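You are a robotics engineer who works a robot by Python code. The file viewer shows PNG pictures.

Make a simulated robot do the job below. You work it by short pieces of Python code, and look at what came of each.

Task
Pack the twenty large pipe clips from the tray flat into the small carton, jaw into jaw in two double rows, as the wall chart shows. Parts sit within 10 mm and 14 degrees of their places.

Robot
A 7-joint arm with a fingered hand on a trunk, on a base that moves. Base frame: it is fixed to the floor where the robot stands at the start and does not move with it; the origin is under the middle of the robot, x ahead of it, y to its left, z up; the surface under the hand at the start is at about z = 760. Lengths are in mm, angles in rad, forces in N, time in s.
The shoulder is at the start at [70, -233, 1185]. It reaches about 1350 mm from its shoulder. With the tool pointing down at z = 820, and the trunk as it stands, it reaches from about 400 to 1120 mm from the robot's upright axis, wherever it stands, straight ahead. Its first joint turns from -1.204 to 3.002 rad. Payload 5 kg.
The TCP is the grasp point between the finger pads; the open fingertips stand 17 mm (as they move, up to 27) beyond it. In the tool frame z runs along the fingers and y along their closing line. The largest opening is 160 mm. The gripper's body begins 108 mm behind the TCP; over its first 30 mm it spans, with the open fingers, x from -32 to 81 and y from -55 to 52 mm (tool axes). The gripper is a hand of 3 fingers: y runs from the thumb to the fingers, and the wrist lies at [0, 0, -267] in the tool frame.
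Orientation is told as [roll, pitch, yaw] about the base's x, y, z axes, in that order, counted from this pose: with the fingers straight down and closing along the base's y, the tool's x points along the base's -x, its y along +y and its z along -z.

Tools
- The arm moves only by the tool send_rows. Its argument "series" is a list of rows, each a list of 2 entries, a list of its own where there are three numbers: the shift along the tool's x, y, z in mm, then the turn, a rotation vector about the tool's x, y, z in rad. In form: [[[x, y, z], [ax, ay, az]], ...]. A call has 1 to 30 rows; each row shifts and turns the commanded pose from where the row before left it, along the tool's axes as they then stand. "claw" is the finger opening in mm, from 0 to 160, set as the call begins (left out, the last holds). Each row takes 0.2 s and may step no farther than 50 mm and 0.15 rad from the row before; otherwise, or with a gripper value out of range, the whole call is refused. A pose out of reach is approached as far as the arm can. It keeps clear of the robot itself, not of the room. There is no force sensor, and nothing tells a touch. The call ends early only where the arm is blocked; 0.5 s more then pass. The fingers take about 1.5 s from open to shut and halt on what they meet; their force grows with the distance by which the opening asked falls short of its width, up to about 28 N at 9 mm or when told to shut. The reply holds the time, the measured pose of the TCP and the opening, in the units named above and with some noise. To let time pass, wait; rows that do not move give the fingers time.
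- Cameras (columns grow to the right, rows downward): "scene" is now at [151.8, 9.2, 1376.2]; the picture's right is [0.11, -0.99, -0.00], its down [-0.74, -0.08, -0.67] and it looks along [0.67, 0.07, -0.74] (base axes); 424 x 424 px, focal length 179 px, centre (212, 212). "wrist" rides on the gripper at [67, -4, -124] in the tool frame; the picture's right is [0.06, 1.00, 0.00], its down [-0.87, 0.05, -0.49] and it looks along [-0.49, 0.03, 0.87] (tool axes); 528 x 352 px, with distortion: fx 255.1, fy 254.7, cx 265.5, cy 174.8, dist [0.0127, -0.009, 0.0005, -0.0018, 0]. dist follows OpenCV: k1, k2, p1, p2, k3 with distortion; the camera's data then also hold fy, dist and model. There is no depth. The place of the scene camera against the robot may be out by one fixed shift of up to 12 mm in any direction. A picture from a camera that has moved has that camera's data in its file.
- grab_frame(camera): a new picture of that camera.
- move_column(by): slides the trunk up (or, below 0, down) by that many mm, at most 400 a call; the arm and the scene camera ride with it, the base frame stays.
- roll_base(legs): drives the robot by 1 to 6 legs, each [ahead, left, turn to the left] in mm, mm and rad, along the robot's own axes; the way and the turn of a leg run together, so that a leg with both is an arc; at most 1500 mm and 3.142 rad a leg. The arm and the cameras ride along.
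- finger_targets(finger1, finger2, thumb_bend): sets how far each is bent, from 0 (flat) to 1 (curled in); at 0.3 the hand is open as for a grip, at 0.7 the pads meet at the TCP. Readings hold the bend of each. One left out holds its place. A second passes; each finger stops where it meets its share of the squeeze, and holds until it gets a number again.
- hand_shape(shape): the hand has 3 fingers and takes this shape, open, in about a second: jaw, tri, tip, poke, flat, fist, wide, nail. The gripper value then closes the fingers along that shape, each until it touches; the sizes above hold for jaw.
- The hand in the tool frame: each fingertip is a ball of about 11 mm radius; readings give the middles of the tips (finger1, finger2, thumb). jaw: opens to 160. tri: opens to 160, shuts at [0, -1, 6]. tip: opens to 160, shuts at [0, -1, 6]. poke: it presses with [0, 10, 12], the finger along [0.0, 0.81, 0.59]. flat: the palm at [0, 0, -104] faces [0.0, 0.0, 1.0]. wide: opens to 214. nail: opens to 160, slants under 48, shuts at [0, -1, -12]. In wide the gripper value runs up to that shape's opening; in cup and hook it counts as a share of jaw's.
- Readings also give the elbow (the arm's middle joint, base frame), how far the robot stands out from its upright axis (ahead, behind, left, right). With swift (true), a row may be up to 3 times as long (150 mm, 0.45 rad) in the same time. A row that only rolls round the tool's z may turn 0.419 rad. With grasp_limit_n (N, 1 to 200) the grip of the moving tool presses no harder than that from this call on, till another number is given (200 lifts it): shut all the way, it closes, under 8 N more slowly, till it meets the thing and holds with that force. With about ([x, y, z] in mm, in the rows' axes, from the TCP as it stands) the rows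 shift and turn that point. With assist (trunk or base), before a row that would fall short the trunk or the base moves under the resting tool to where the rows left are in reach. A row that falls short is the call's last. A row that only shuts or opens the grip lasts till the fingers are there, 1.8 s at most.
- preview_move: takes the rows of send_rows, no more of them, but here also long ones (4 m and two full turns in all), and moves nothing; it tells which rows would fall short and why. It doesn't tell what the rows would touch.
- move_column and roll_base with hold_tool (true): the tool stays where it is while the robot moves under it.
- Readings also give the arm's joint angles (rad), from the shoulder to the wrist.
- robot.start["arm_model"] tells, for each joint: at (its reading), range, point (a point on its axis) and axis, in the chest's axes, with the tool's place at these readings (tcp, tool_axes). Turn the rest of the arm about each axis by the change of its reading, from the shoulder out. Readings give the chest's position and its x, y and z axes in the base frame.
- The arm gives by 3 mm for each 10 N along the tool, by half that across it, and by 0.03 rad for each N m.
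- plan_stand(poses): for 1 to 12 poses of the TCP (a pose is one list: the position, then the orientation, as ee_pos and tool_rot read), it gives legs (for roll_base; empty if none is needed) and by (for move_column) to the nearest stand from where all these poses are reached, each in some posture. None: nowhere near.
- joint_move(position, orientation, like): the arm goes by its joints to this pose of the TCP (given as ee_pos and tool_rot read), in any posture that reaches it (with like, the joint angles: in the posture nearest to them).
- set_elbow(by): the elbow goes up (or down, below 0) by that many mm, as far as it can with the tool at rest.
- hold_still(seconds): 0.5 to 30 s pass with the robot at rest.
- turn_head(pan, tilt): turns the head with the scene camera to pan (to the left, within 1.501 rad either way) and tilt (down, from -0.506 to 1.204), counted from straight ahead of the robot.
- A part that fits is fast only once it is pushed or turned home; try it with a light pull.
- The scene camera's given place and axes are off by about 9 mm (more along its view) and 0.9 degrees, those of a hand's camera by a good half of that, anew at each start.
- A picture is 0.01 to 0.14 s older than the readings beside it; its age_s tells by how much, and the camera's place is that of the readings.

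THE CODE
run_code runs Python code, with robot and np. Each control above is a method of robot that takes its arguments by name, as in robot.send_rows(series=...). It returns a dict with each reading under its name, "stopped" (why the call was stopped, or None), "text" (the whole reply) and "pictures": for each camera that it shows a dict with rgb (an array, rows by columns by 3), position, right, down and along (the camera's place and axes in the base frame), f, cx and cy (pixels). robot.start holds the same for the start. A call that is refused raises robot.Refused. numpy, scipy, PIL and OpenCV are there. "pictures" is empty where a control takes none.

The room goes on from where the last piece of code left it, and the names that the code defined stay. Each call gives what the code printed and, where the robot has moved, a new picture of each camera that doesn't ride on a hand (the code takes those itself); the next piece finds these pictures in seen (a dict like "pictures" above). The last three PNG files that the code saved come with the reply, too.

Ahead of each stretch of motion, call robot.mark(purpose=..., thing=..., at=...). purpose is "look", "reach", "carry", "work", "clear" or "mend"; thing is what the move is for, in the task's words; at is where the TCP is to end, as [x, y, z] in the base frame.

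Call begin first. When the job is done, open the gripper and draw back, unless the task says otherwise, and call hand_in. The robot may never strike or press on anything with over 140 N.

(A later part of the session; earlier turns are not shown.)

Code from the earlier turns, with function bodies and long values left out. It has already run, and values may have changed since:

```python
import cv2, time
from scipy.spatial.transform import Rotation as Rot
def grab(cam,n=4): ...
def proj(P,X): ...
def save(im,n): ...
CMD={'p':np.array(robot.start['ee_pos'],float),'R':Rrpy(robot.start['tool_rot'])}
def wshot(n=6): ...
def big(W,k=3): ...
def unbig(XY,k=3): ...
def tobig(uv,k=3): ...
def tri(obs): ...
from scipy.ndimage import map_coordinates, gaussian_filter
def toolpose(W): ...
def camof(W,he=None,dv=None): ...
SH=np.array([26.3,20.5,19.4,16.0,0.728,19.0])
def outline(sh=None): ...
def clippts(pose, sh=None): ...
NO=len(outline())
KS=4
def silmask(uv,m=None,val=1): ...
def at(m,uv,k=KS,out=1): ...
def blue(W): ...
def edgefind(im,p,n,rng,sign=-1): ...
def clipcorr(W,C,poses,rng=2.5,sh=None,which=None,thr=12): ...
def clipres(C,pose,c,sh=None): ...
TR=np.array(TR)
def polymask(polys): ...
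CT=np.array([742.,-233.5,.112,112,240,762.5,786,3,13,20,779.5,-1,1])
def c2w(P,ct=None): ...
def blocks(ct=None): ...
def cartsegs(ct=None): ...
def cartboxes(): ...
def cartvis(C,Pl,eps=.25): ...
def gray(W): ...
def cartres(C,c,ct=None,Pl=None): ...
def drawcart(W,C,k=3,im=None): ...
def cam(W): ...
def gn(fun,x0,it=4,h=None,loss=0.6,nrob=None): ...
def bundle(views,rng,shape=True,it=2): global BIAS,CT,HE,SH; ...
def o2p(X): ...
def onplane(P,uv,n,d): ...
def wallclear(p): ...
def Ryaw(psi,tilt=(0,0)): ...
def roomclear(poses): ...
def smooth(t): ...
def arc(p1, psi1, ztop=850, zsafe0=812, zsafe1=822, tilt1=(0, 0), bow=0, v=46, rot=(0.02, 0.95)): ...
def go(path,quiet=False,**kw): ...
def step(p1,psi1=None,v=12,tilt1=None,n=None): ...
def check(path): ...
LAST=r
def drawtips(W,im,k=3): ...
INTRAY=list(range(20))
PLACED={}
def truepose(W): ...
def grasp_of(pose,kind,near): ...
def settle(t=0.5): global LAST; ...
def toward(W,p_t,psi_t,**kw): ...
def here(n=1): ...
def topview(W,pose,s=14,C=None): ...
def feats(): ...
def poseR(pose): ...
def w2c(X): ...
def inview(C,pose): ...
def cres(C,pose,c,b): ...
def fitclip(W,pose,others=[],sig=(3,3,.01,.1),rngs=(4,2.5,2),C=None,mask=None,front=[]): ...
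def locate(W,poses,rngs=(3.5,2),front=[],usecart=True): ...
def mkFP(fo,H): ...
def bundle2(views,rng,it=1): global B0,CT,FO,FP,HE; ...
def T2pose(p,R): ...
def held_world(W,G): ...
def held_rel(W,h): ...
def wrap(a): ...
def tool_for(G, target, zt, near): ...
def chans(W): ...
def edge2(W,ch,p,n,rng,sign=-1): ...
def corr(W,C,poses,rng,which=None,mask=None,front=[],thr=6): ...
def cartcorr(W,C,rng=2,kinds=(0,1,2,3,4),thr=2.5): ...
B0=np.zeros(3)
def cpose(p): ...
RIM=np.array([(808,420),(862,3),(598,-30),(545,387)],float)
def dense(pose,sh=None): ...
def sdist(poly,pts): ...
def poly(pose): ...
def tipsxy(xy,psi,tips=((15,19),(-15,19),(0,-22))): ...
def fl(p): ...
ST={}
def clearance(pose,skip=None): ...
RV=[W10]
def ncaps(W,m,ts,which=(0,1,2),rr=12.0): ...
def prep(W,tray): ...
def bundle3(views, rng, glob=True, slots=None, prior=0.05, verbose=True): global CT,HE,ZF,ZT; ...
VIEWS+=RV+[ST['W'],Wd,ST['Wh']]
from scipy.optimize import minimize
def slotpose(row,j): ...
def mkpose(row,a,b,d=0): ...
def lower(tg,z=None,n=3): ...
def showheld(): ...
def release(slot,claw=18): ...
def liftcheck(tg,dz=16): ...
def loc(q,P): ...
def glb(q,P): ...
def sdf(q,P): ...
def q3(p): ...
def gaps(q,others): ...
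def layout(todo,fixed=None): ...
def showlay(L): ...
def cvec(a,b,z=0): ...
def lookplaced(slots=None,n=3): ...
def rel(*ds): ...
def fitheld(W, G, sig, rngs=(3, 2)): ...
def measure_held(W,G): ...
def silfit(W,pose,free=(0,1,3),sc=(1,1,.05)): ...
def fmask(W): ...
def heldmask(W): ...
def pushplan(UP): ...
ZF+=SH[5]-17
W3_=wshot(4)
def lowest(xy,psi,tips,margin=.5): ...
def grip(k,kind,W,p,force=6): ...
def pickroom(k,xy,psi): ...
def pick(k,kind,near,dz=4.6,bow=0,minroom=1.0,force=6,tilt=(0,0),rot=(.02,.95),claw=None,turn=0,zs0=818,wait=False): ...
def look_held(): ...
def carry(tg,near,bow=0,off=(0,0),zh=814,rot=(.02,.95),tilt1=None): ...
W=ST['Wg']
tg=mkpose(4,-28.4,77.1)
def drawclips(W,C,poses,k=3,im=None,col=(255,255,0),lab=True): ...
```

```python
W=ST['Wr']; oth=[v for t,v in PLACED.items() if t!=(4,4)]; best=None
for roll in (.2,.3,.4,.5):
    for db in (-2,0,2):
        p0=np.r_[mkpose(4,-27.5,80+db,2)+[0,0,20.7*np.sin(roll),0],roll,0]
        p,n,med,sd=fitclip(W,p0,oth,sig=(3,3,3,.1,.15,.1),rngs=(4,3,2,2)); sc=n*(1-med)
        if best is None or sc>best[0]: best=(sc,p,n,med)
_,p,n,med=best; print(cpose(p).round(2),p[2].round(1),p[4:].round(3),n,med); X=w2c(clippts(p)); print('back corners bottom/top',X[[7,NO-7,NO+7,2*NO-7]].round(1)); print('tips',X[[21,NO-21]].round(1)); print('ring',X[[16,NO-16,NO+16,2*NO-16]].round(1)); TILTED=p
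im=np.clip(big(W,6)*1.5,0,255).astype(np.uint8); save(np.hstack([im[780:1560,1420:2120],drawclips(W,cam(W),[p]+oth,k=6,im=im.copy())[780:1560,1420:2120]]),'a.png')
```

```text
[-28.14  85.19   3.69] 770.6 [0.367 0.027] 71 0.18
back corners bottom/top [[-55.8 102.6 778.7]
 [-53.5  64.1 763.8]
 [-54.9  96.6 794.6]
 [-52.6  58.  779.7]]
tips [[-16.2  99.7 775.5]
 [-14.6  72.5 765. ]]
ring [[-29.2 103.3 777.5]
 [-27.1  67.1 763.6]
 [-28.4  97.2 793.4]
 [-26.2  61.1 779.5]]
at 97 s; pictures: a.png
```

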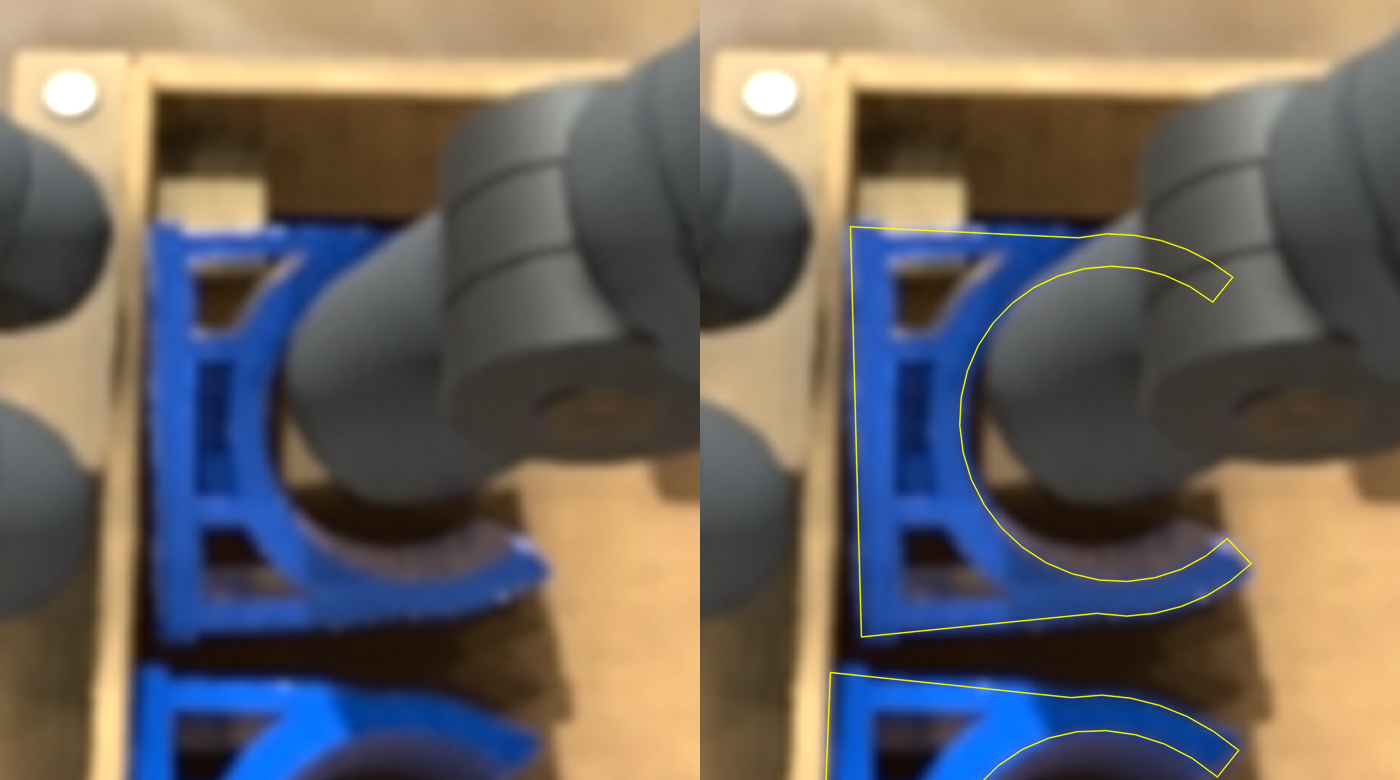

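```python
W=ST['Wr']; p,R=truepose(W); psi=CT[2]+np.pi/2
def thumb_to(W,a,b,z,ty,psi):
    p,R=truepose(W); return CMD['p']+(c2w([a,b,z])-Ryaw(psi)@[0,ty,5.1]-p)
q1=thumb_to(W,-28,80.2,808,-35,psi); R1=Ryaw(psi); T0=CMD['tilt']
robot.mark(purpose='mend',thing='pipe clip leaning on the filler block',at=fl(q1+cvec(0,-7,-28)))
go([(CMD['p']+(q1-CMD['p'])*[.4,.4,1],R1,psi,T0),(q1,R1,psi,T0),(q1,R1,psi,T0),(q1+[0,0,-6],R1,psi,T0)],claw=48); 
def wide_view(front):
    W=wshot(3); W['dv']=np.zeros(6); W['tray']=list(INTRAY); W['placed']=list(PLACED); W['fm']=fmask(W)|polymask([[(0,200),(560,380),(560,700),(150,620)],[(1584,300),(1000,420),(1000,640),(1584,560)]])
    q=locate(W,[v for t,v in PLACED.items() if t not in front],front=[PLACED[t] for t in front]); p,R=truepose(W); print(q,'tips',[w2c(p+R@f).round(1).tolist() for f in LAST['fingertips']],'tool-cmd',(p-CMD['p']).round(1)); return W
PLACED[(4,4)]=TILTED; W=wide_view([(4,4)])
p,n,med,sd=fitclip(W,TILTED,oth,sig=(3,3,3,.1,.15,.1),rngs=(4,3,2)); print(cpose(p).round(2),p[2].round(1),p[4:].round(3),n,med)
```

```text
{'stopped': None, 'time': 97.7, 'ee_pos': [671.1, -155.9, 805.4], 'tool_rot': [0.002, -0.001, 1.698], 'finger_gap': 46.9, 'bend': [0.58, 0.58, 0.58], 'fingertips': [[15.7, 33.5, 6.2], [-15.2, 33.8, 7.3], [0.4, -36.3, 5.4]], 'joint angles': [1.918, 0.744, -2.159, 1.684, -1.199, 0.209, -1.094]}
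   err [-0.3  1.6 -0.9] [ 0.001  0.002 -0.001] elbow clear 94 chest z 1185.0
(160, 0.18) tips [[-96.9, 64.2, 800.7], [-97.1, 95.1, 799.6], [-27.1, 79.4, 801.4]] tool-cmd [0.6 1.5 0.6]
[-27.24  86.84   3.46] 773.4 [ 0.529 -0.029] 77 0.19
at 98 s; pictures: scene
```

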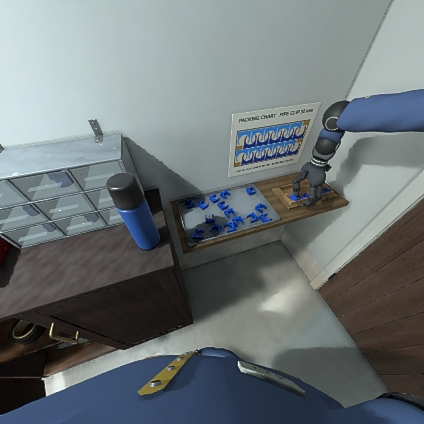

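```python
Wn=W
def mk(x):
    # x: a, b of the low edge, yaw, roll, pitch
    R=poseR(np.r_[0,0,0,CT[2]+x[2],x[3],x[4]]); c=c2w([x[0],x[1],ZF])-R@[0,-19.8,0]; return np.r_[c,CT[2]+x[2],x[3],x[4]]
for Ws in ([ST['Wr']],[Wn],[ST['Wr'],Wn]):
    x=np.array([-27.5,66,.06,.45,0]); sc=np.array([1,1,.05,.05,.01])
    for rng in (4,3,2,2):
        cs=[(cam(w),corr(w,cam(w),[mk(x)]+oth,rng,which=[0])[0]) for w in Ws]; n=sum(len(c[1][1]) for c in cs)
        dx,r,sd=gn(lambda d:np.r_[np.concatenate([cres(C,mk(x+d*sc),c,B0) for C,c in cs]),d*.1,(x[4]+d[4]*.01)/.02],np.zeros(5),2,nrob=n); x=x+dx*sc
    X=w2c(clippts(mk(x))); print(x.round(3),n,np.median(abs(r[:n])).round(2),X[[7,NO-7,NO+7,2*NO-7]].round(1).tolist())
TILTED=mk(x)
im=np.clip(big(Wn,6)*1.5,0,255).astype(np.uint8); save(np.hstack([im[780:1560,1620:2420],drawclips(Wn,cam(Wn),[TILTED]+oth,k=6,im=im.copy())[780:1560,1620:2420]]),'a.png')
```

```text
[-26.612  68.974   0.06    0.463  -0.   ] 70 0.18 [[-55.3, 103.5, 780.2], [-53.1, 66.6, 761.7], [-54.9, 96.0, 795.4], [-52.6, 59.0, 776.9]]
[-26.404  69.967   0.063   0.513  -0.005] 79 0.21 [[-55.2, 103.5, 781.9], [-52.9, 67.5, 761.6], [-54.7, 95.2, 796.7], [-52.4, 59.2, 776.4]]
[-26.461  69.957   0.063   0.514  -0.006] 152 0.2 [[-55.2, 103.5, 781.9], [-52.9, 67.5, 761.5], [-54.8, 95.2, 796.7], [-52.5, 59.2, 776.3]]
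at 98 s; pictures: a.png
```

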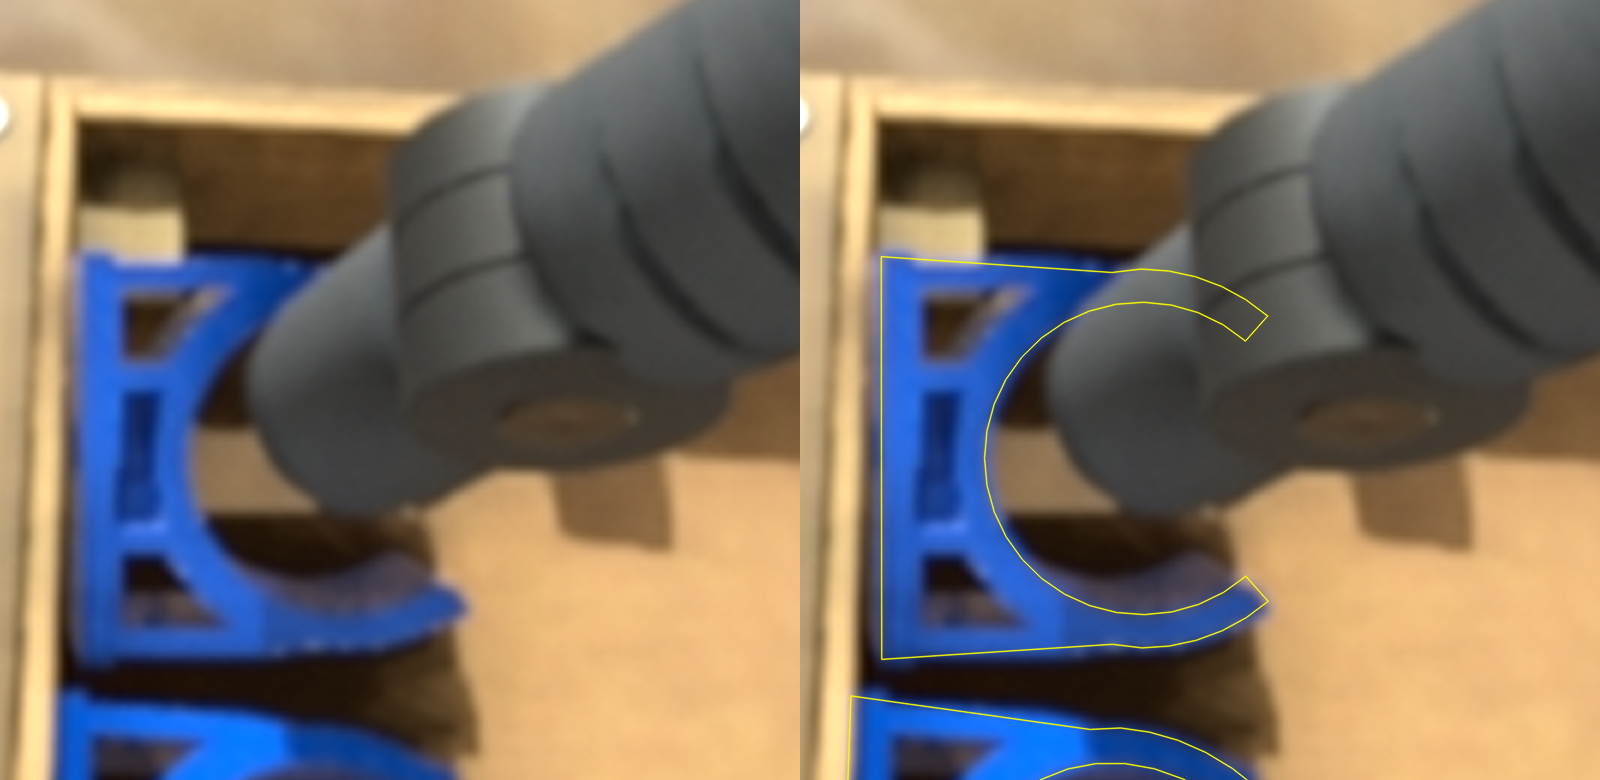

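```python
PLACED[(4,4)]=TILTED
go(rel((-.8,.2,-10),(-1,.2,-18),(-1,0,-21.3),(-1,-2.5,-21.3),(-1,-5.2,-21.3),(-1,-7.7,-21.3)),quiet=True); settle()
W=wide_view([(4,4)])
p1,n,med,sd=fitclip(W,mkpose(4,-27.5,77,0),oth,rngs=(6,4,3,2)); print('flat fit',cpose(p1).round(2),n,med)
p2,n,med,sd=fitclip(W,np.r_[p1,0,0],oth,sig=(3,3,3,.1,.15,.1),rngs=(4,3,2)); print('free',cpose(p2).round(2),p2[2].round(1),p2[4:].round(3),n,med)
im=np.clip(big(W,6)*1.5,0,255).astype(np.uint8); save(np.hstack([im[700:1560,1620:2420],drawclips(W,cam(W),[p1]+oth,k=6,im=im.copy())[700:1560,1620:2420]]),'a.png')
```

```text
(181, 0.42) tips [[-97.9, 57.8, 779.6], [-98.2, 88.7, 778.5], [-28.1, 73.1, 780.5]] tool-cmd [0.4 2.8 0.9]
flat fit [-25.96  76.32  -4.76] 58 0.16
free [-26.13  74.56  -5.08] 764.6 [-0.032 -0.009] 60 0.16
at 100 s; pictures: scene, a.png
```

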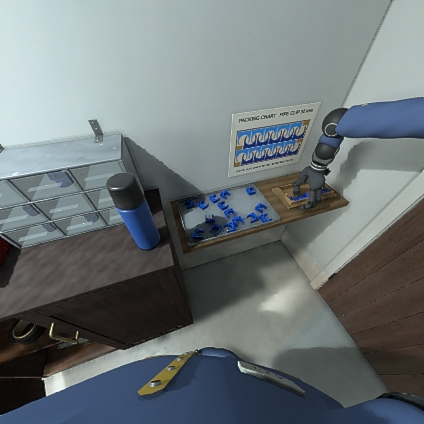

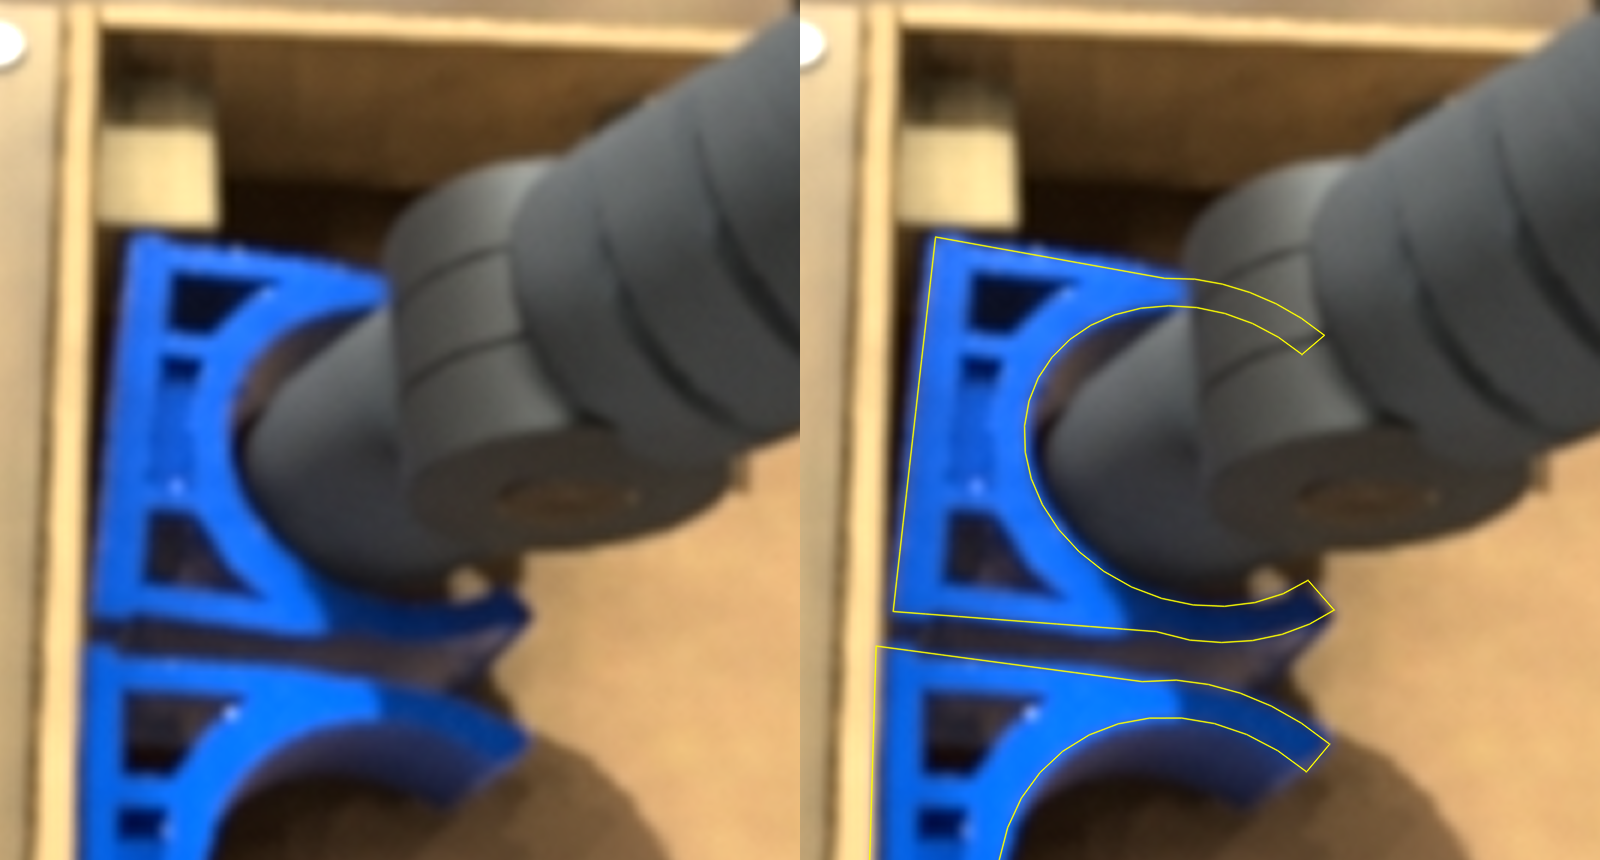

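```python
PLACED[(4,4)]=p1
go(rel((-1.2,2.8),(-3.6,4.2),(-5.8,4.6)),quiet=True); W=wide_view([(4,4)])
p1,n,med,sd=fitclip(W,mkpose(4,-28.5,77,0),oth,rngs=(6,4,3,2)); print('flat fit',cpose(p1).round(2),n,med); PLACED[(4,4)]=p1
robot.mark(purpose='clear',thing='pipe clip in the small carton',at=fl(CMD['p']+cvec(4,0,36)))
go(rel((3,0,1),(4,0,12),(4,0,36)),quiet=True); W=wide_view([])
for s in [(4,4),(4,3),(4,2)]:
    p1,n,med,sd=fitclip(W,PLACED[s],[v for t,v in PLACED.items() if t!=s]); print(s,cpose(p1).round(2),n,med,clearance(p1,s))
    if s==(4,4): PLACED[s]=p1
save(drawclips(W,cam(W),list(PLACED.values())),'a.png'); RV.append(W)
```

```text
(127, 0.33) tips [[-103.4, 62.9, 779.5], [-103.7, 93.8, 778.4], [-33.6, 78.1, 780.3]] tool-cmd [0.6 3.3 0.8]
flat fit [-28.89  78.64  -0.29] 42 0.25
(239, 0.25) tips [[-99.8, 62.0, 815.9], [-100.1, 92.9, 814.8], [-30.0, 77.3, 816.7]] tool-cmd [0.3 2.4 1.1]
(4, 4) [-28.99  78.69  -0.01] 65 0.12 {'wall': 0.2, 'block': 0.6, (4, 3): 3.5}
(4, 3) [-28.9   33.62   0.08] 84 0.19 {'wall': 0.2, (4, 2): 1.5, (4, 4): 3.7}
(4, 2) [-27.51  -8.54   0.23] 35 0.17 {'wall': 1.6, (4, 1): 3.3, (4, 3): 1.2}
at 102 s; pictures: scene, a.png
```

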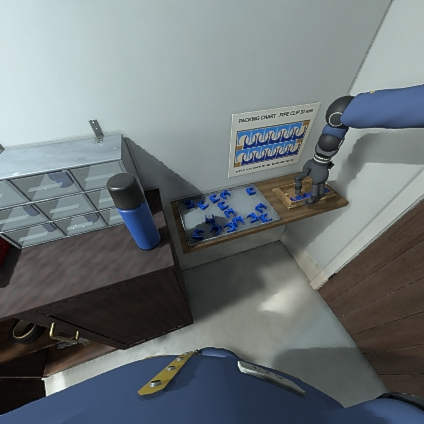

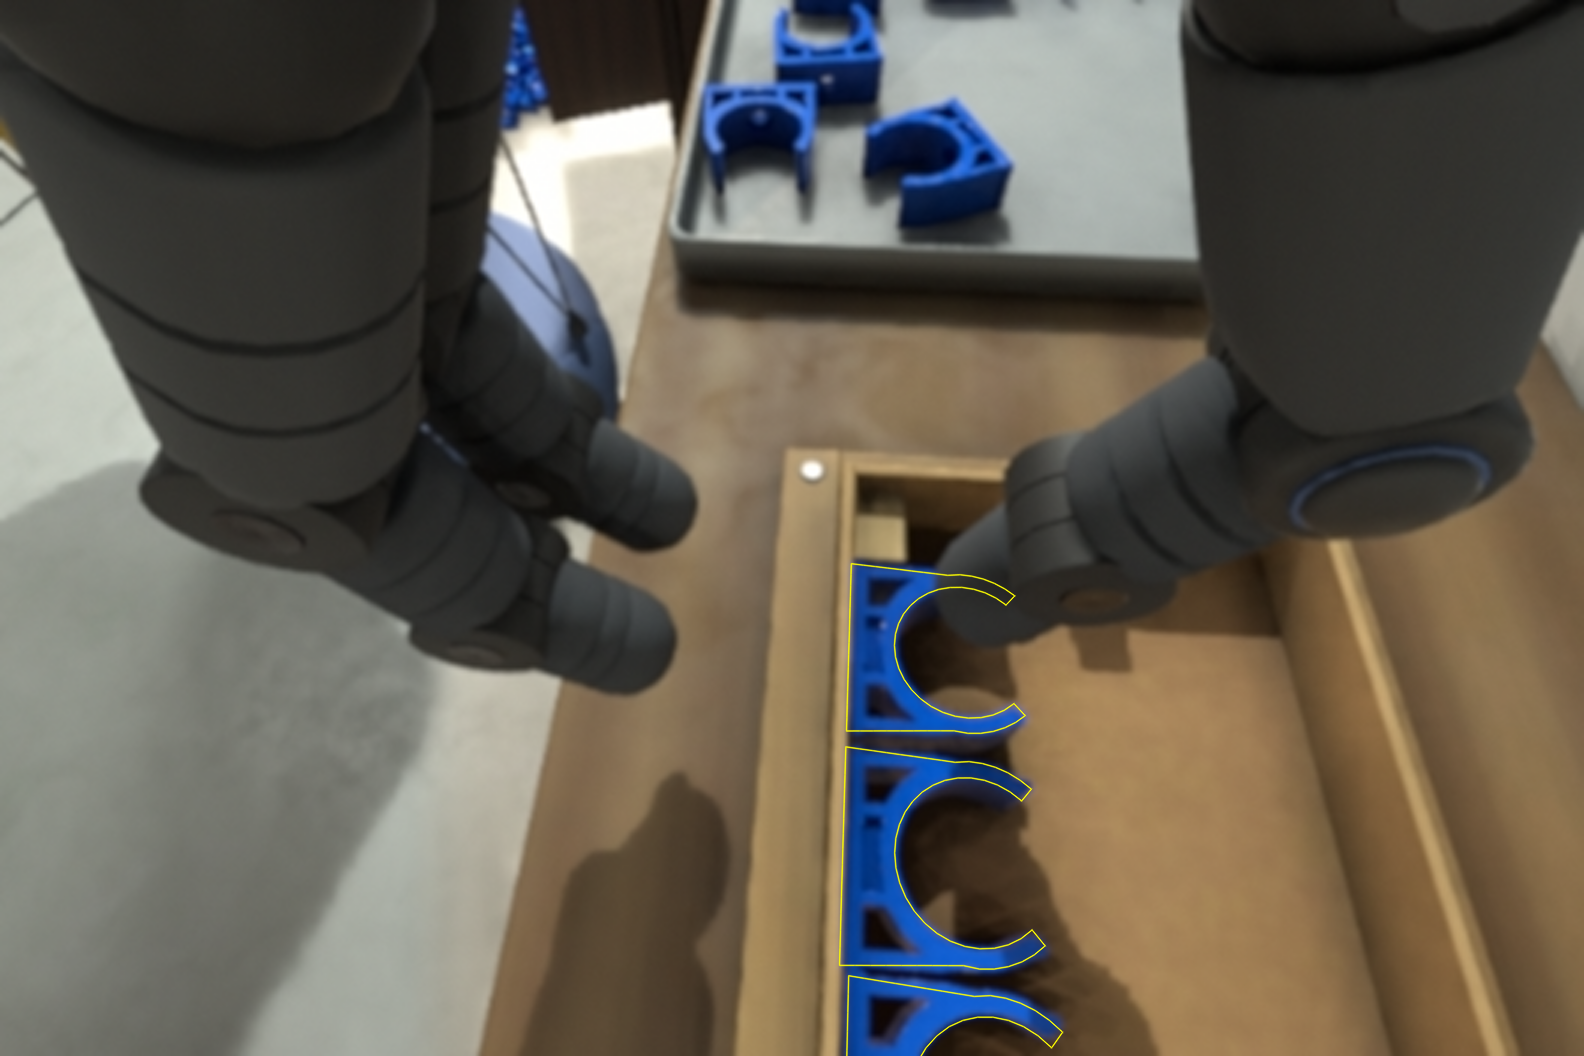

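```python
def lowest(xy,psi,tips,margin=.5):
    R=Ryaw(psi,CMD['tilt']); z=ZF-(R@ST['G'][0])[2]+.3; top=ZF+SH[5]; near=[poly(q) for q in PLACED.values() if np.linalg.norm(q[:2]-xy)<75]
    for t in list(tips)+[(15,18.8,6.6),(-15,18.8,6.4),(0,-21.5,5.1)]:
        sg=np.sign(t[1]); v=R@np.array(t); c=xy+v[:2]; L=w2c(np.r_[c,0]); rr=11 if sg>0 else 11.5
        for d,tp in [(np.hypot(max(b[0]-L[0],L[0]-b[1],0),max(b[2]-L[1],L[1]-b[3],0)),b[5]) for b in cartboxes()]+[(max(sdist(q,[c])[0],0),top) for q in near]:
            if d<rr: z=max(z,tp+np.sqrt(rr*rr-d*d)-v[2]+margin)
        dn=15.3 if sg>0 else 14.3
        for dx in (-9,-4.5,0,4.5,9):
            for dy in ((-3.5,0,3.5,7) if sg>0 else (-1,2,5,9)):
                v=R@[t[0]+dx,t[1]+sg*dy,t[2]+dn]; c=xy+v[:2]; L=w2c(np.r_[c,0])
                for b in cartboxes():
                    if max(b[0]-L[0],L[0]-b[1],b[2]-L[1],L[1]-b[3])<.7: z=max(z,b[5]-v[2]+margin)
                if z<top-v[2]+margin and any(sdist(q,[c])[0]<1 for q in near): z=top-v[2]+margin
    return z
def measure_held(W,G):
    if ST['kind']==0: G=(np.r_[-.25,G[0][1:]],G[1]); sig=(.12,1.,1.5,.06,.02,.008)
    else: sig=(1.,1.,.5,.06,.02,.02)
    G1,n,med=fitheld(W,G,sig,(4,2.5,2)); G2,_,med2=fitheld(W,G1,(2,2,2,.08,.08,.08)); h=held_world(W,G1); h2=held_world(W,G2)
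    print('held',G1[0].round(2),'yaw',np.degrees(np.arctan2(G1[1][0,0],-G1[1][1,0])).round(2),'tilt',h[4:].round(3),'n',n,med,'| free',G2[0].round(1),h2[4:].round(3),med2)
    assert n>35
    return G1,h
TL=(-.05,0)
pick(12,0,22,dz=4.0,tilt=TL,claw=18.5,wait=True)
tg=mkpose(1,28.3,98.3); print(clearance(tg))
carry(tg,-83,off=(-.8,-.8))
```

```text
clip 12 psi 22 room (13.9, 8, 4.0)
rows 11 every row is in reach clear front/side/cab [ 80. 204. 175.]
 hover (439, 0.21) [-0.5  0.1  0.1 -0.9 -0.2  0.7] clip moved [-0.27 -0.19  0.   -0.  ] 76 0.33 elbow 246 [[15.2, 19.9, 6.1], [-14.8, 19.6, 5.8], [0.2, -20.8, 5.0]]
 down (478, 0.22) [-0.61 -0.43  0.69] [ 0.24 -0.05  0.   -0.  ]
 gap 7.8 [[15.4, 14.0, 5.4], [-14.7, 13.9, 6.5], [-0.1, -14.7, 4.5]] before [ -0.83 -23.69  20.46]
 shut [ -0.51 -22.86  19.46] 0.2 72 0.29
{'wall': 0.9, 'block': 2.3}
rows 15 every row is in reach clear front/side/cab [ 57. 254. 177.]
held [ -0.29 -22.83  19.18] yaw -0.12 tilt [ 0.001 -0.007] n 78 0.19 | free [ -0.4 -22.8  19.4] [-0.    -0.007] 0.16
 view (379, 0.38) [ 2.1  1.4 -0.2  0.8  0.5  0.8] held at [29.28 99.58  0.5 ] z 794.6 tool-cmd [1.6 2.2 0.9] gap 7.2 elbow 127
at 111 s; pictures: scene
```

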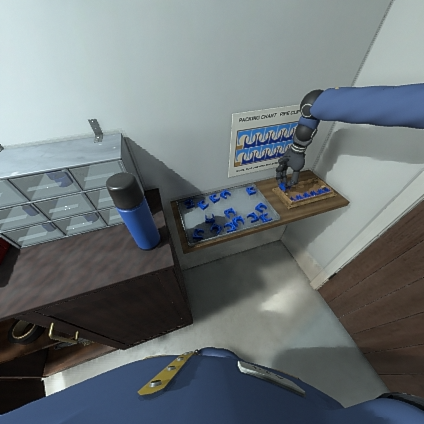

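```python
W=ST['W']; W['front']=[ST['h']]
# (4,3) was moved after its first picture, so only later views of it are used
VIEWS+=[RV[-1],W,ST['Wh']]
for rng in (2.5,2,2): bundle3(VIEWS,rng)
print(CT.round(2),CT[2],W['dv'].round(1))
for s,p in PLACED.items(): print(s,cpose(p).round(2),clearance(p,s))
print(locate(W,list(PLACED.values()),front=[ST['h']])); G,h=measure_held(W,ST['G0']); ST.update(G=G,h=h); print(cpose(h))
save(drawclips(W,cam(W),[h]+list(PLACED.values()),im=drawcart(W,cam(W))),'a.png')
```

```text
n 12453 med 0.189 HE [-3.39  1.65 -1.53 -5.12  1.52 -6.94] ZT 762.88 ZF 762.49
n 12461 med 0.188 HE [-3.37  1.66 -1.54 -5.06  1.43 -6.89] ZT 762.92 ZF 762.51
n 12458 med 0.188 HE [-3.37  1.66 -1.54 -5.05  1.42 -6.87] ZT 762.92 ZF 762.52
[ 744.67 -227.29    0.13  111.34  240.11  761.88  787.65    2.78   12.77   20.06  779.17    0.38    0.29] 0.1280003140785185 [ 1.8  1.  -0.2  0.8  0.4  0.7]
(4, 1) [-27.8  -54.26  -2.12] {'wall': 0.6, (4, 0): 3.2, (4, 2): 2.6}
(4, 0) [-28.72 -97.84   0.06] {'wall': 0.4, 'block': 3.4, (4, 1): 3.2}
(4, 2) [-27.36  -9.3    0.07] {'wall': 1.7, (4, 1): 2.6, (4, 3): 0.7}
(4, 3) [-28.88  32.79   0.25] {'wall': 0.1, (4, 2): 0.7, (4, 4): 3.5}
(4, 4) [-29.    77.74   0.26] {'wall': 0.0, 'block': 1.7, (4, 3): 3.5}
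(371, 0.27)
held [ -0.25 -22.7   19.19] yaw -0.1 tilt [ 0.003 -0.007] n 79 0.16 | free [ -0.2 -22.7  19.1] [ 0.    -0.008] 0.16
[29.32874655 99.33101559  0.47330496]
at 111 s; pictures: a.png
```

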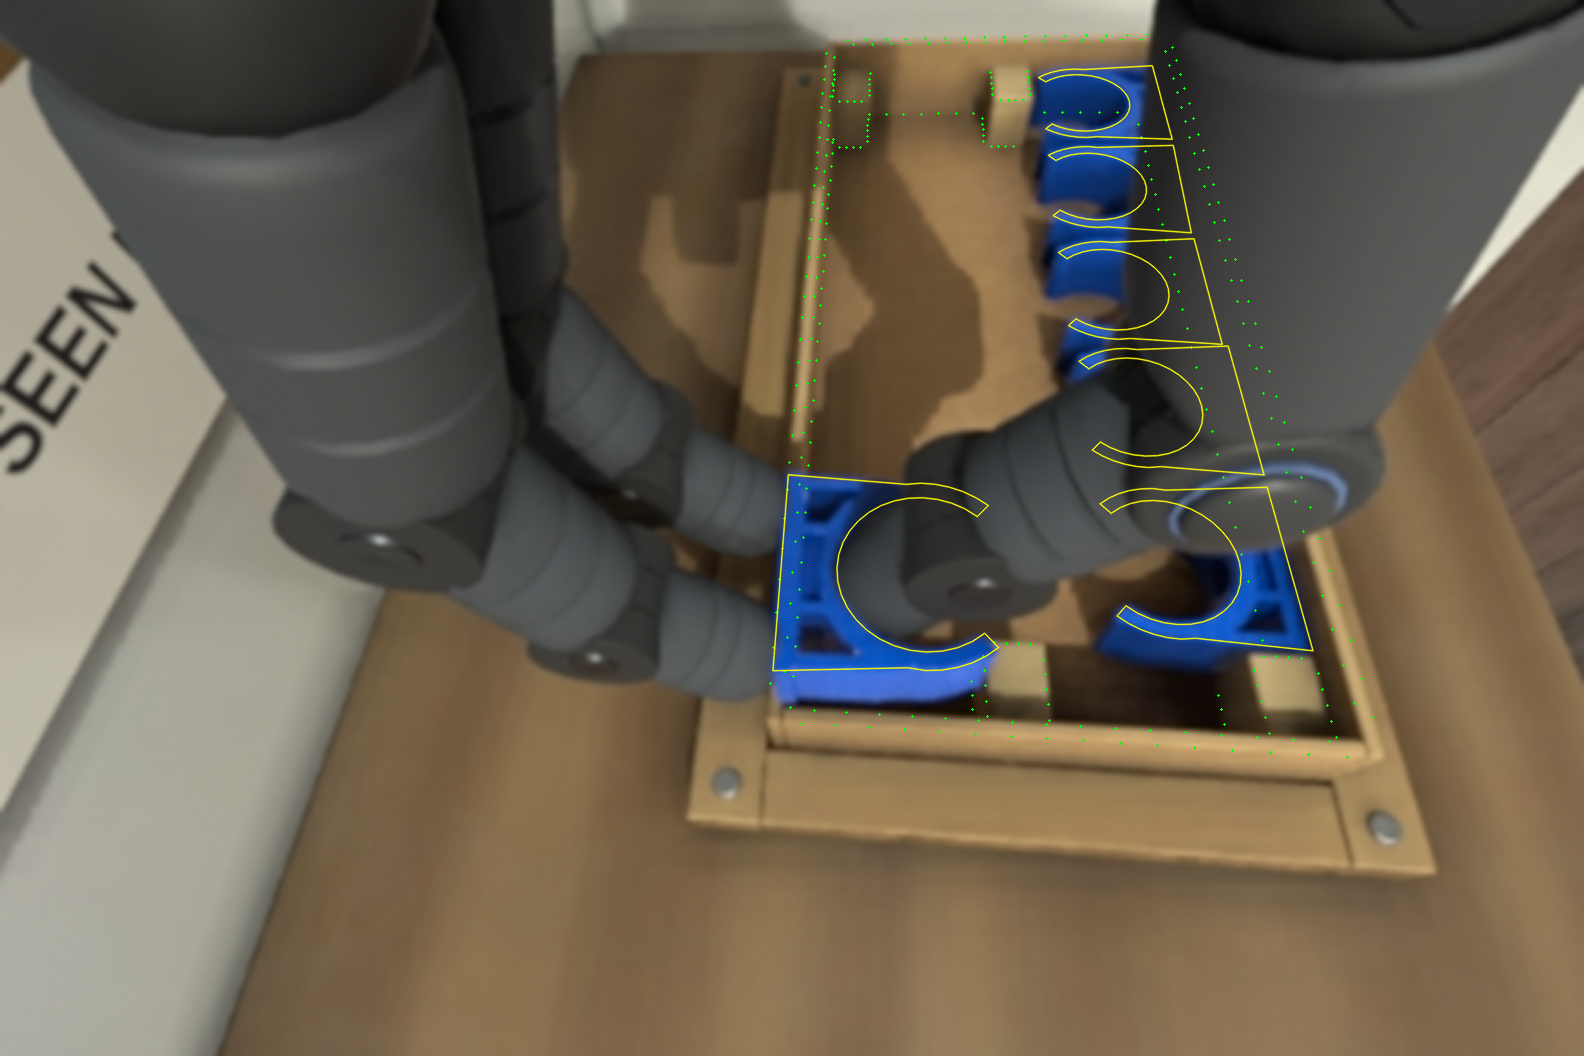

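```python
def lower(tg,z=None,n=2,force=2.5):
    pt,psi=tool_for(ST['G'],tg,0,CMD['psi']); pt[2]=lowest(pt[:2],psi,LAST['fingertips']) if z is None else z
    go(toward(ST['W'],pt,psi,n=n),quiet=True,**({'grasp_limit_n':force} if force else {})); look_held(); e=cpose(ST['h'])-cpose(tg); dz=truepose(ST['W'])[0][2]-pt[2]
    print(' target',cpose(tg).round(2),'err',e.round(2),'tool z',round(pt[2]+dz,1),'of',pt[2].round(1),clearance(ST['h']),LAST['fingertips']); return e,dz
tg=mkpose(1,28.3,98.2); e,dz=lower(tg)
if np.hypot(*e[:2])<.9 and abs(e[2])<1.2 and dz<1.8: release((1,0),claw=18.5)
else: showheld()
```

```text
held [ -0.22 -22.7   21.16] yaw -0.37 tilt [-0.002 -0.033] n 54 0.58 | free [  1.1 -22.8  19.5] [-0.105 -0.039] 0.34
 view (338, 0.27) [ 1.4  1.  -0.6 -0.4 -0.3 -0.2] held at [28.54 98.2   0.18] z 781.7 tool-cmd [1.5 1.7 1.5] gap 6.0 elbow 127
 target [28.3 98.2  0. ] err [ 0.24 -0.    0.18] tool z 803.9 of 803.4 {'wall': 0.5, 'block': 2.6} [[15.4, 14.0, 5.4], [-15.2, 15.3, 6.7], [-0.1, -14.7, 4.5]]
landed (1, 0) [28.54 98.2   0.18] 0 9 shift [0. 0. 0.] tool moved [ 0.   0.1 -0. ] free dz,tilt 0.7 [-0.007  0.024] {'wall': 0.5, 'block': 2.6}
at 113 s; pictures: scene, a.png
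```

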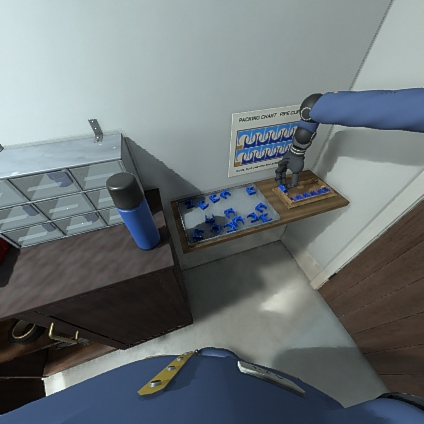

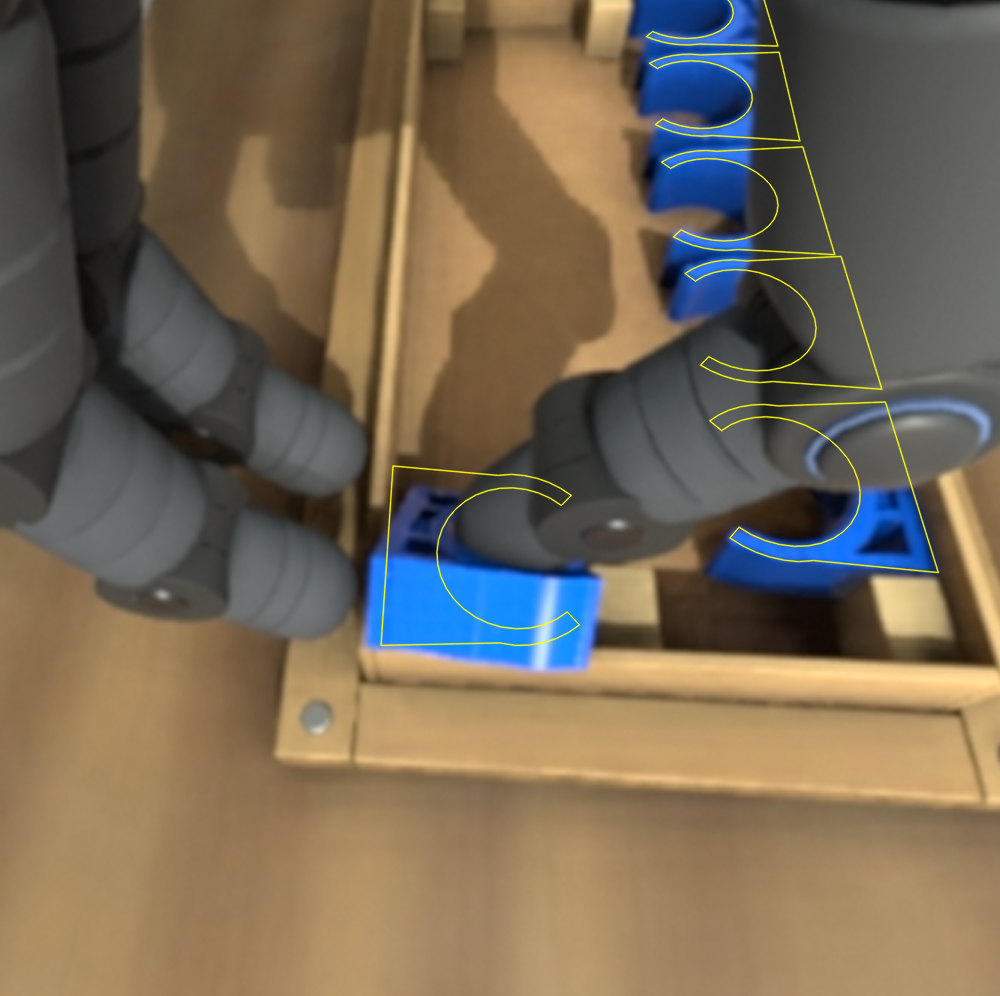

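```python
W=ST['Wr']; PLACED.pop((1,0)); oth=list(PLACED.values()); best=[]
def mk(x):
    # low edge (clip's +b side) on the floor
    R=poseR(np.r_[0,0,0,CT[2]+np.pi+x[2],x[3],x[4]]); c=c2w([x[0],x[1],ZF])-R@[0,19.8,0]; return np.r_[c,CT[2]+np.pi+x[2],x[3],x[4]]
C=cam(W); B=gaussian_filter((blue(W)>25).astype(np.float32),1); u=unbig([(740,520),(1030,760)]); x0,y0=u.min(0).astype(int); x1,y1=u.max(0).astype(int); wgt=1-W['fm'][y0:y1,x0:x1]
def f(x):
    m=silmask(proj(C,clippts(mk(x))))[y0*KS:y1*KS,x0*KS:x1*KS].astype(np.float32); m=gaussian_filter(cv2.resize(m,None,fx=1/KS,fy=1/KS,interpolation=cv2.INTER_AREA),1)
    return (((m-B[y0:y1,x0:x1])*wgt)**2).sum()
sc=np.array([2,2,.05,.08,.03])
for roll in (-.6,-.75):
    x00=np.array([28,120-25/np.tan(-roll),0,roll,0]); r=minimize(lambda d:f(x00+d*sc),np.zeros(5),method='Nelder-Mead',options=dict(initial_simplex=np.vstack([np.zeros(5),np.eye(5)]),xatol=.02,maxfev=500)); x=x00+r.x*sc
    X=w2c(clippts(mk(x))); print(x.round(3),round(r.fun,1),X[[7,NO-7,NO+7,2*NO-7]].round(1).tolist()); best.append((r.fun,x))
x=min(best,key=lambda a:a[0])[1]; TILTED=mk(x); p,R=truepose(W); print('tips',[w2c(p+R@f).round(1).tolist() for f in LAST['fingertips']]); print('bore bottom/top',w2c(TILTED[:3]).round(1),w2c(TILTED[:3]+poseR(TILTED)[:,2]*17).round(1))
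im=np.clip(big(W,6)*1.2,0,255).astype(np.uint8); im2=drawclips(W,C,[TILTED],k=6,im=im.copy())
for q in tobig(proj(C,clippts(TILTED)[:NO]),6): cv2.circle(im2,(int(q[0]),int(q[1])),2,(255,60,60),-1)
save(np.hstack([im[900:1600,1400:2200],im2[900:1600,1400:2200]]),'a.png')
```

```text
[26.109 98.833 -0.147 -0.817 -0.03 ] 100.8 [[52.3, 94.6, 761.1], [56.9, 122.6, 791.3], [50.9, 82.3, 772.8], [55.6, 110.3, 803.0]]
[27.117 99.359 -0.124 -0.837  0.009] 105.4 [[53.4, 95.4, 762.1], [56.7, 122.9, 792.8], [51.7, 82.9, 773.4], [55.0, 110.4, 804.2]]
tips [[69.9, 113.4, 798.5], [70.2, 83.3, 798.7], [29.1, 98.3, 797.8]]
bore bottom/top [ 28.3 112.2 776.9] [ 27.   99.9 788.6]
at 113 s; pictures: a.png
```

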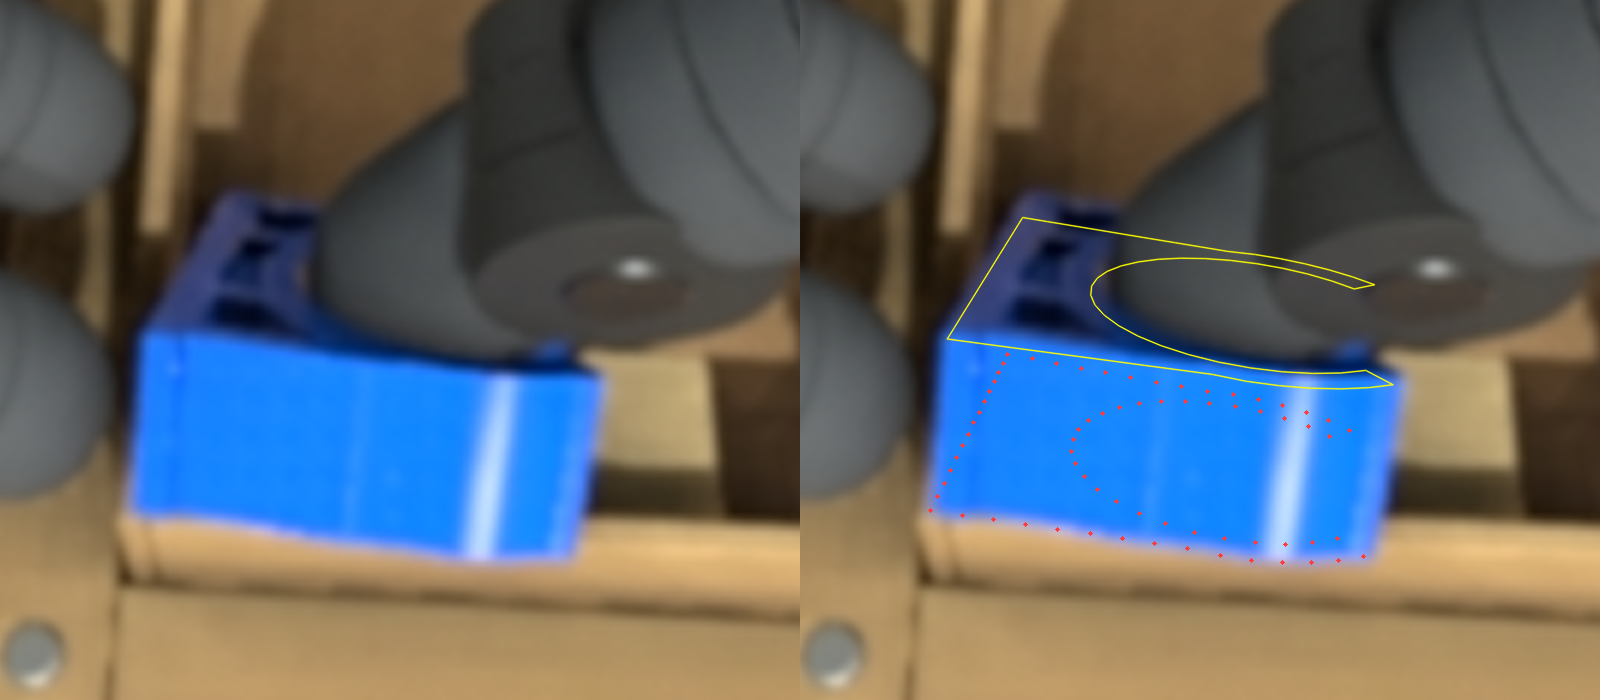

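```python
robot.mark(purpose='mend',thing='pipe clip leaning on the end wall',at=fl(CMD['p']+cvec(4,-11,-14)))
go(rel((3,-.5,0),(4,-1,-1),(4,-1,-7),(4,-1.8,-12.5),(4,-5,-14),(4,-8.5,-14.5),(4,-12,-14.5)),quiet=True,claw=30); settle()
W=wide_view([])
p1,n,med,sd=fitclip(W,mkpose(1,26,93,0),oth,sig=(4,4,.01,.15),rngs=(9,6,4,3,2)); print('flat fit',cpose(p1).round(2),n,med)
im=np.clip(big(W,6)*1.2,0,255).astype(np.uint8); save(np.hstack([im[800:1600,1400:2200],drawclips(W,cam(W),[p1]+oth,k=6,im=im.copy())[800:1600,1400:2200]]),'a.png')
```

```text
(320, 0.28) tips [[80.5, 104.0, 789.9], [81.0, 74.6, 789.4], [28.7, 90.3, 788.7]] tool-cmd [1.7 5.2 7.1]
flat fit [ 27.78  93.99 -15.01] 12 0.24
at 115 s; pictures: scene, a.png
```

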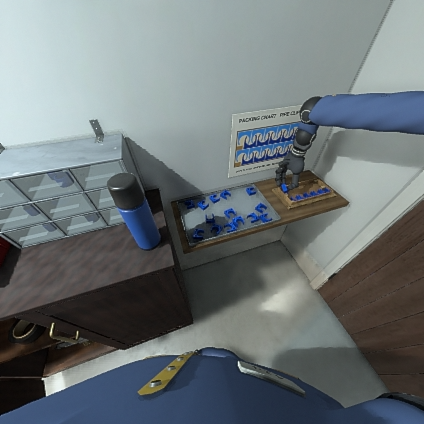

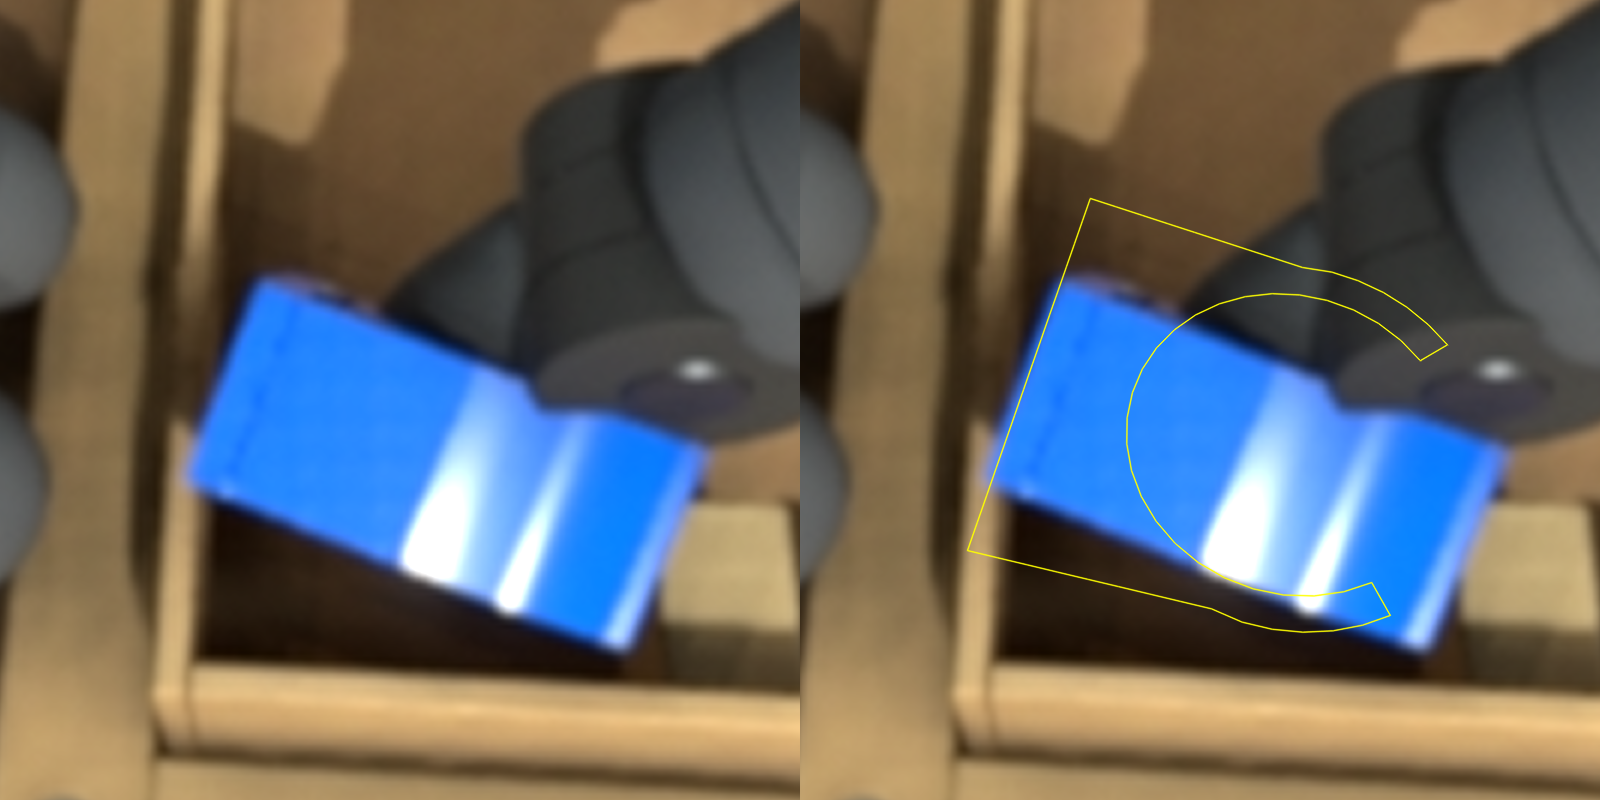

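```python
def mk(x):
    R=poseR(np.r_[0,0,0,CT[2]+np.pi+x[2],x[3],0])@Rot.from_rotvec([0,0,x[4]]).as_matrix(); P=np.vstack([np.c_[outline(),np.zeros(NO)],np.c_[outline(),np.full(NO,17)]])@R.T
    c=c2w([x[0],x[1],0])-R@[0,19.8,0]; c[2]=ZF-P[:,2].min(); return T2(c,R)
def T2(p,R):
    # yaw and a level rotation vector, exact for large tilts
    z=R[:,2]; ax=np.cross([0,0,1],z); an=np.arctan2(np.linalg.norm(ax),z[2]); Rt=Rot.from_rotvec(ax/(np.linalg.norm(ax)+1e-12)*an).as_matrix(); Rz=Rt.T@R; yaw=np.arctan2(Rz[1,0],Rz[0,0])
    rv=Rot.from_matrix(Rz.T@R).as_rotvec(); return np.r_[p,yaw,rv[:2]]
def fittilt(W,starts,box,wmask=None):
    C=cam(W); B=gaussian_filter(((blue(W)>25)|((W['rgb'][...,2]>235))).astype(np.float32),1); u=unbig(box); x0,y0=u.min(0).astype(int); x1,y1=u.max(0).astype(int); wgt=1-(W['fm'] if wmask is None else wmask)[y0:y1,x0:x1]
    def f(x):
        m=silmask(proj(C,clippts(mk(x))))[y0*KS:y1*KS,x0*KS:x1*KS].astype(np.float32); m=gaussian_filter(cv2.resize(m,None,fx=1/KS,fy=1/KS,interpolation=cv2.INTER_AREA),1)
        return (((m-B[y0:y1,x0:x1])*wgt)**2).sum()
    sc=np.array([2,2,.05,.08,.04]); out=[]
    for x00 in starts:
        x00=np.array(x00,float); r=minimize(lambda d:f(x00+d*sc),np.zeros(5),method='Nelder-Mead',options=dict(initial_simplex=np.vstack([np.zeros(5),np.eye(5)]),xatol=.02,maxfev=500)); x=x00+r.x*sc
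        X=w2c(clippts(mk(x))); print(x.round(3),round(r.fun,1),X[[7,NO-7,NO+7,2*NO-7]].round(1).tolist(),'tips',X[[21,NO-21]].round(1).tolist()); out.append((r.fun,x))
    return mk(min(out,key=lambda a:a[0])[1])
def showtilt(W,T,box=(800,1600,1400,2200)):
    C=cam(W); im=np.clip(big(W,6)*1.2,0,255).astype(np.uint8); im2=drawclips(W,C,[T],k=6,im=im.copy())
    for q in tobig(proj(C,clippts(T)[:NO]),6): cv2.circle(im2,(int(q[0]),int(q[1])),2,(255,60,60),-1)
    a,b,c,d=box; save(np.hstack([im[a:b,c:d],im2[a:b,c:d]]),'a.png')
wm=polymask([[(955,400),(955,590),(975,610),(1100,630),(1100,400)]])
TILTED=fittilt(W,[(26,92,-.25,-1.0,0),(26,95,-.25,-1.15,0)],[(760,500),(1090,760)],wm); showtilt(W,TILTED); print(LAST['fingertips'],LAST['bend'])
print('bore bottom/top',w2c(TILTED[:3]).round(1),w2c(TILTED[:3]+poseR(TILTED)[:,2]*17).round(1))
S=grab('scene',8); save(cv2.resize(S['rgb'][160:215,260:340]*1.3,None,fx=14,fy=14,interpolation=cv2.INTER_CUBIC),'b.png')
```

```text
[25.021 97.187 -0.366 -1.037  0.012] 36.2 [[49.7, 87.4, 762.5], [56.8, 107.3, 798.2], [44.5, 73.7, 771.2], [51.5, 93.6, 806.8]] tips [[13.9, 104.2, 767.4], [18.9, 118.2, 792.5]]
[23.778 98.346 -0.357 -1.043 -0.034] 32.5 [[48.3, 88.2, 762.5], [56.9, 107.2, 798.3], [43.1, 74.5, 771.1], [51.8, 93.5, 806.8]] tips [[13.0, 105.4, 769.0], [19.0, 118.8, 794.2]]
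[[14.3, 25.3, 6.4], [-15.1, 25.9, 6.6], [0.3, -26.4, 5.3]] [0.63, 0.62, 0.63]
bore bottom/top [ 27.9 107.4 781.2] [ 22.8  93.7 789.7]
at 115 s; pictures: a.png, b.png
```

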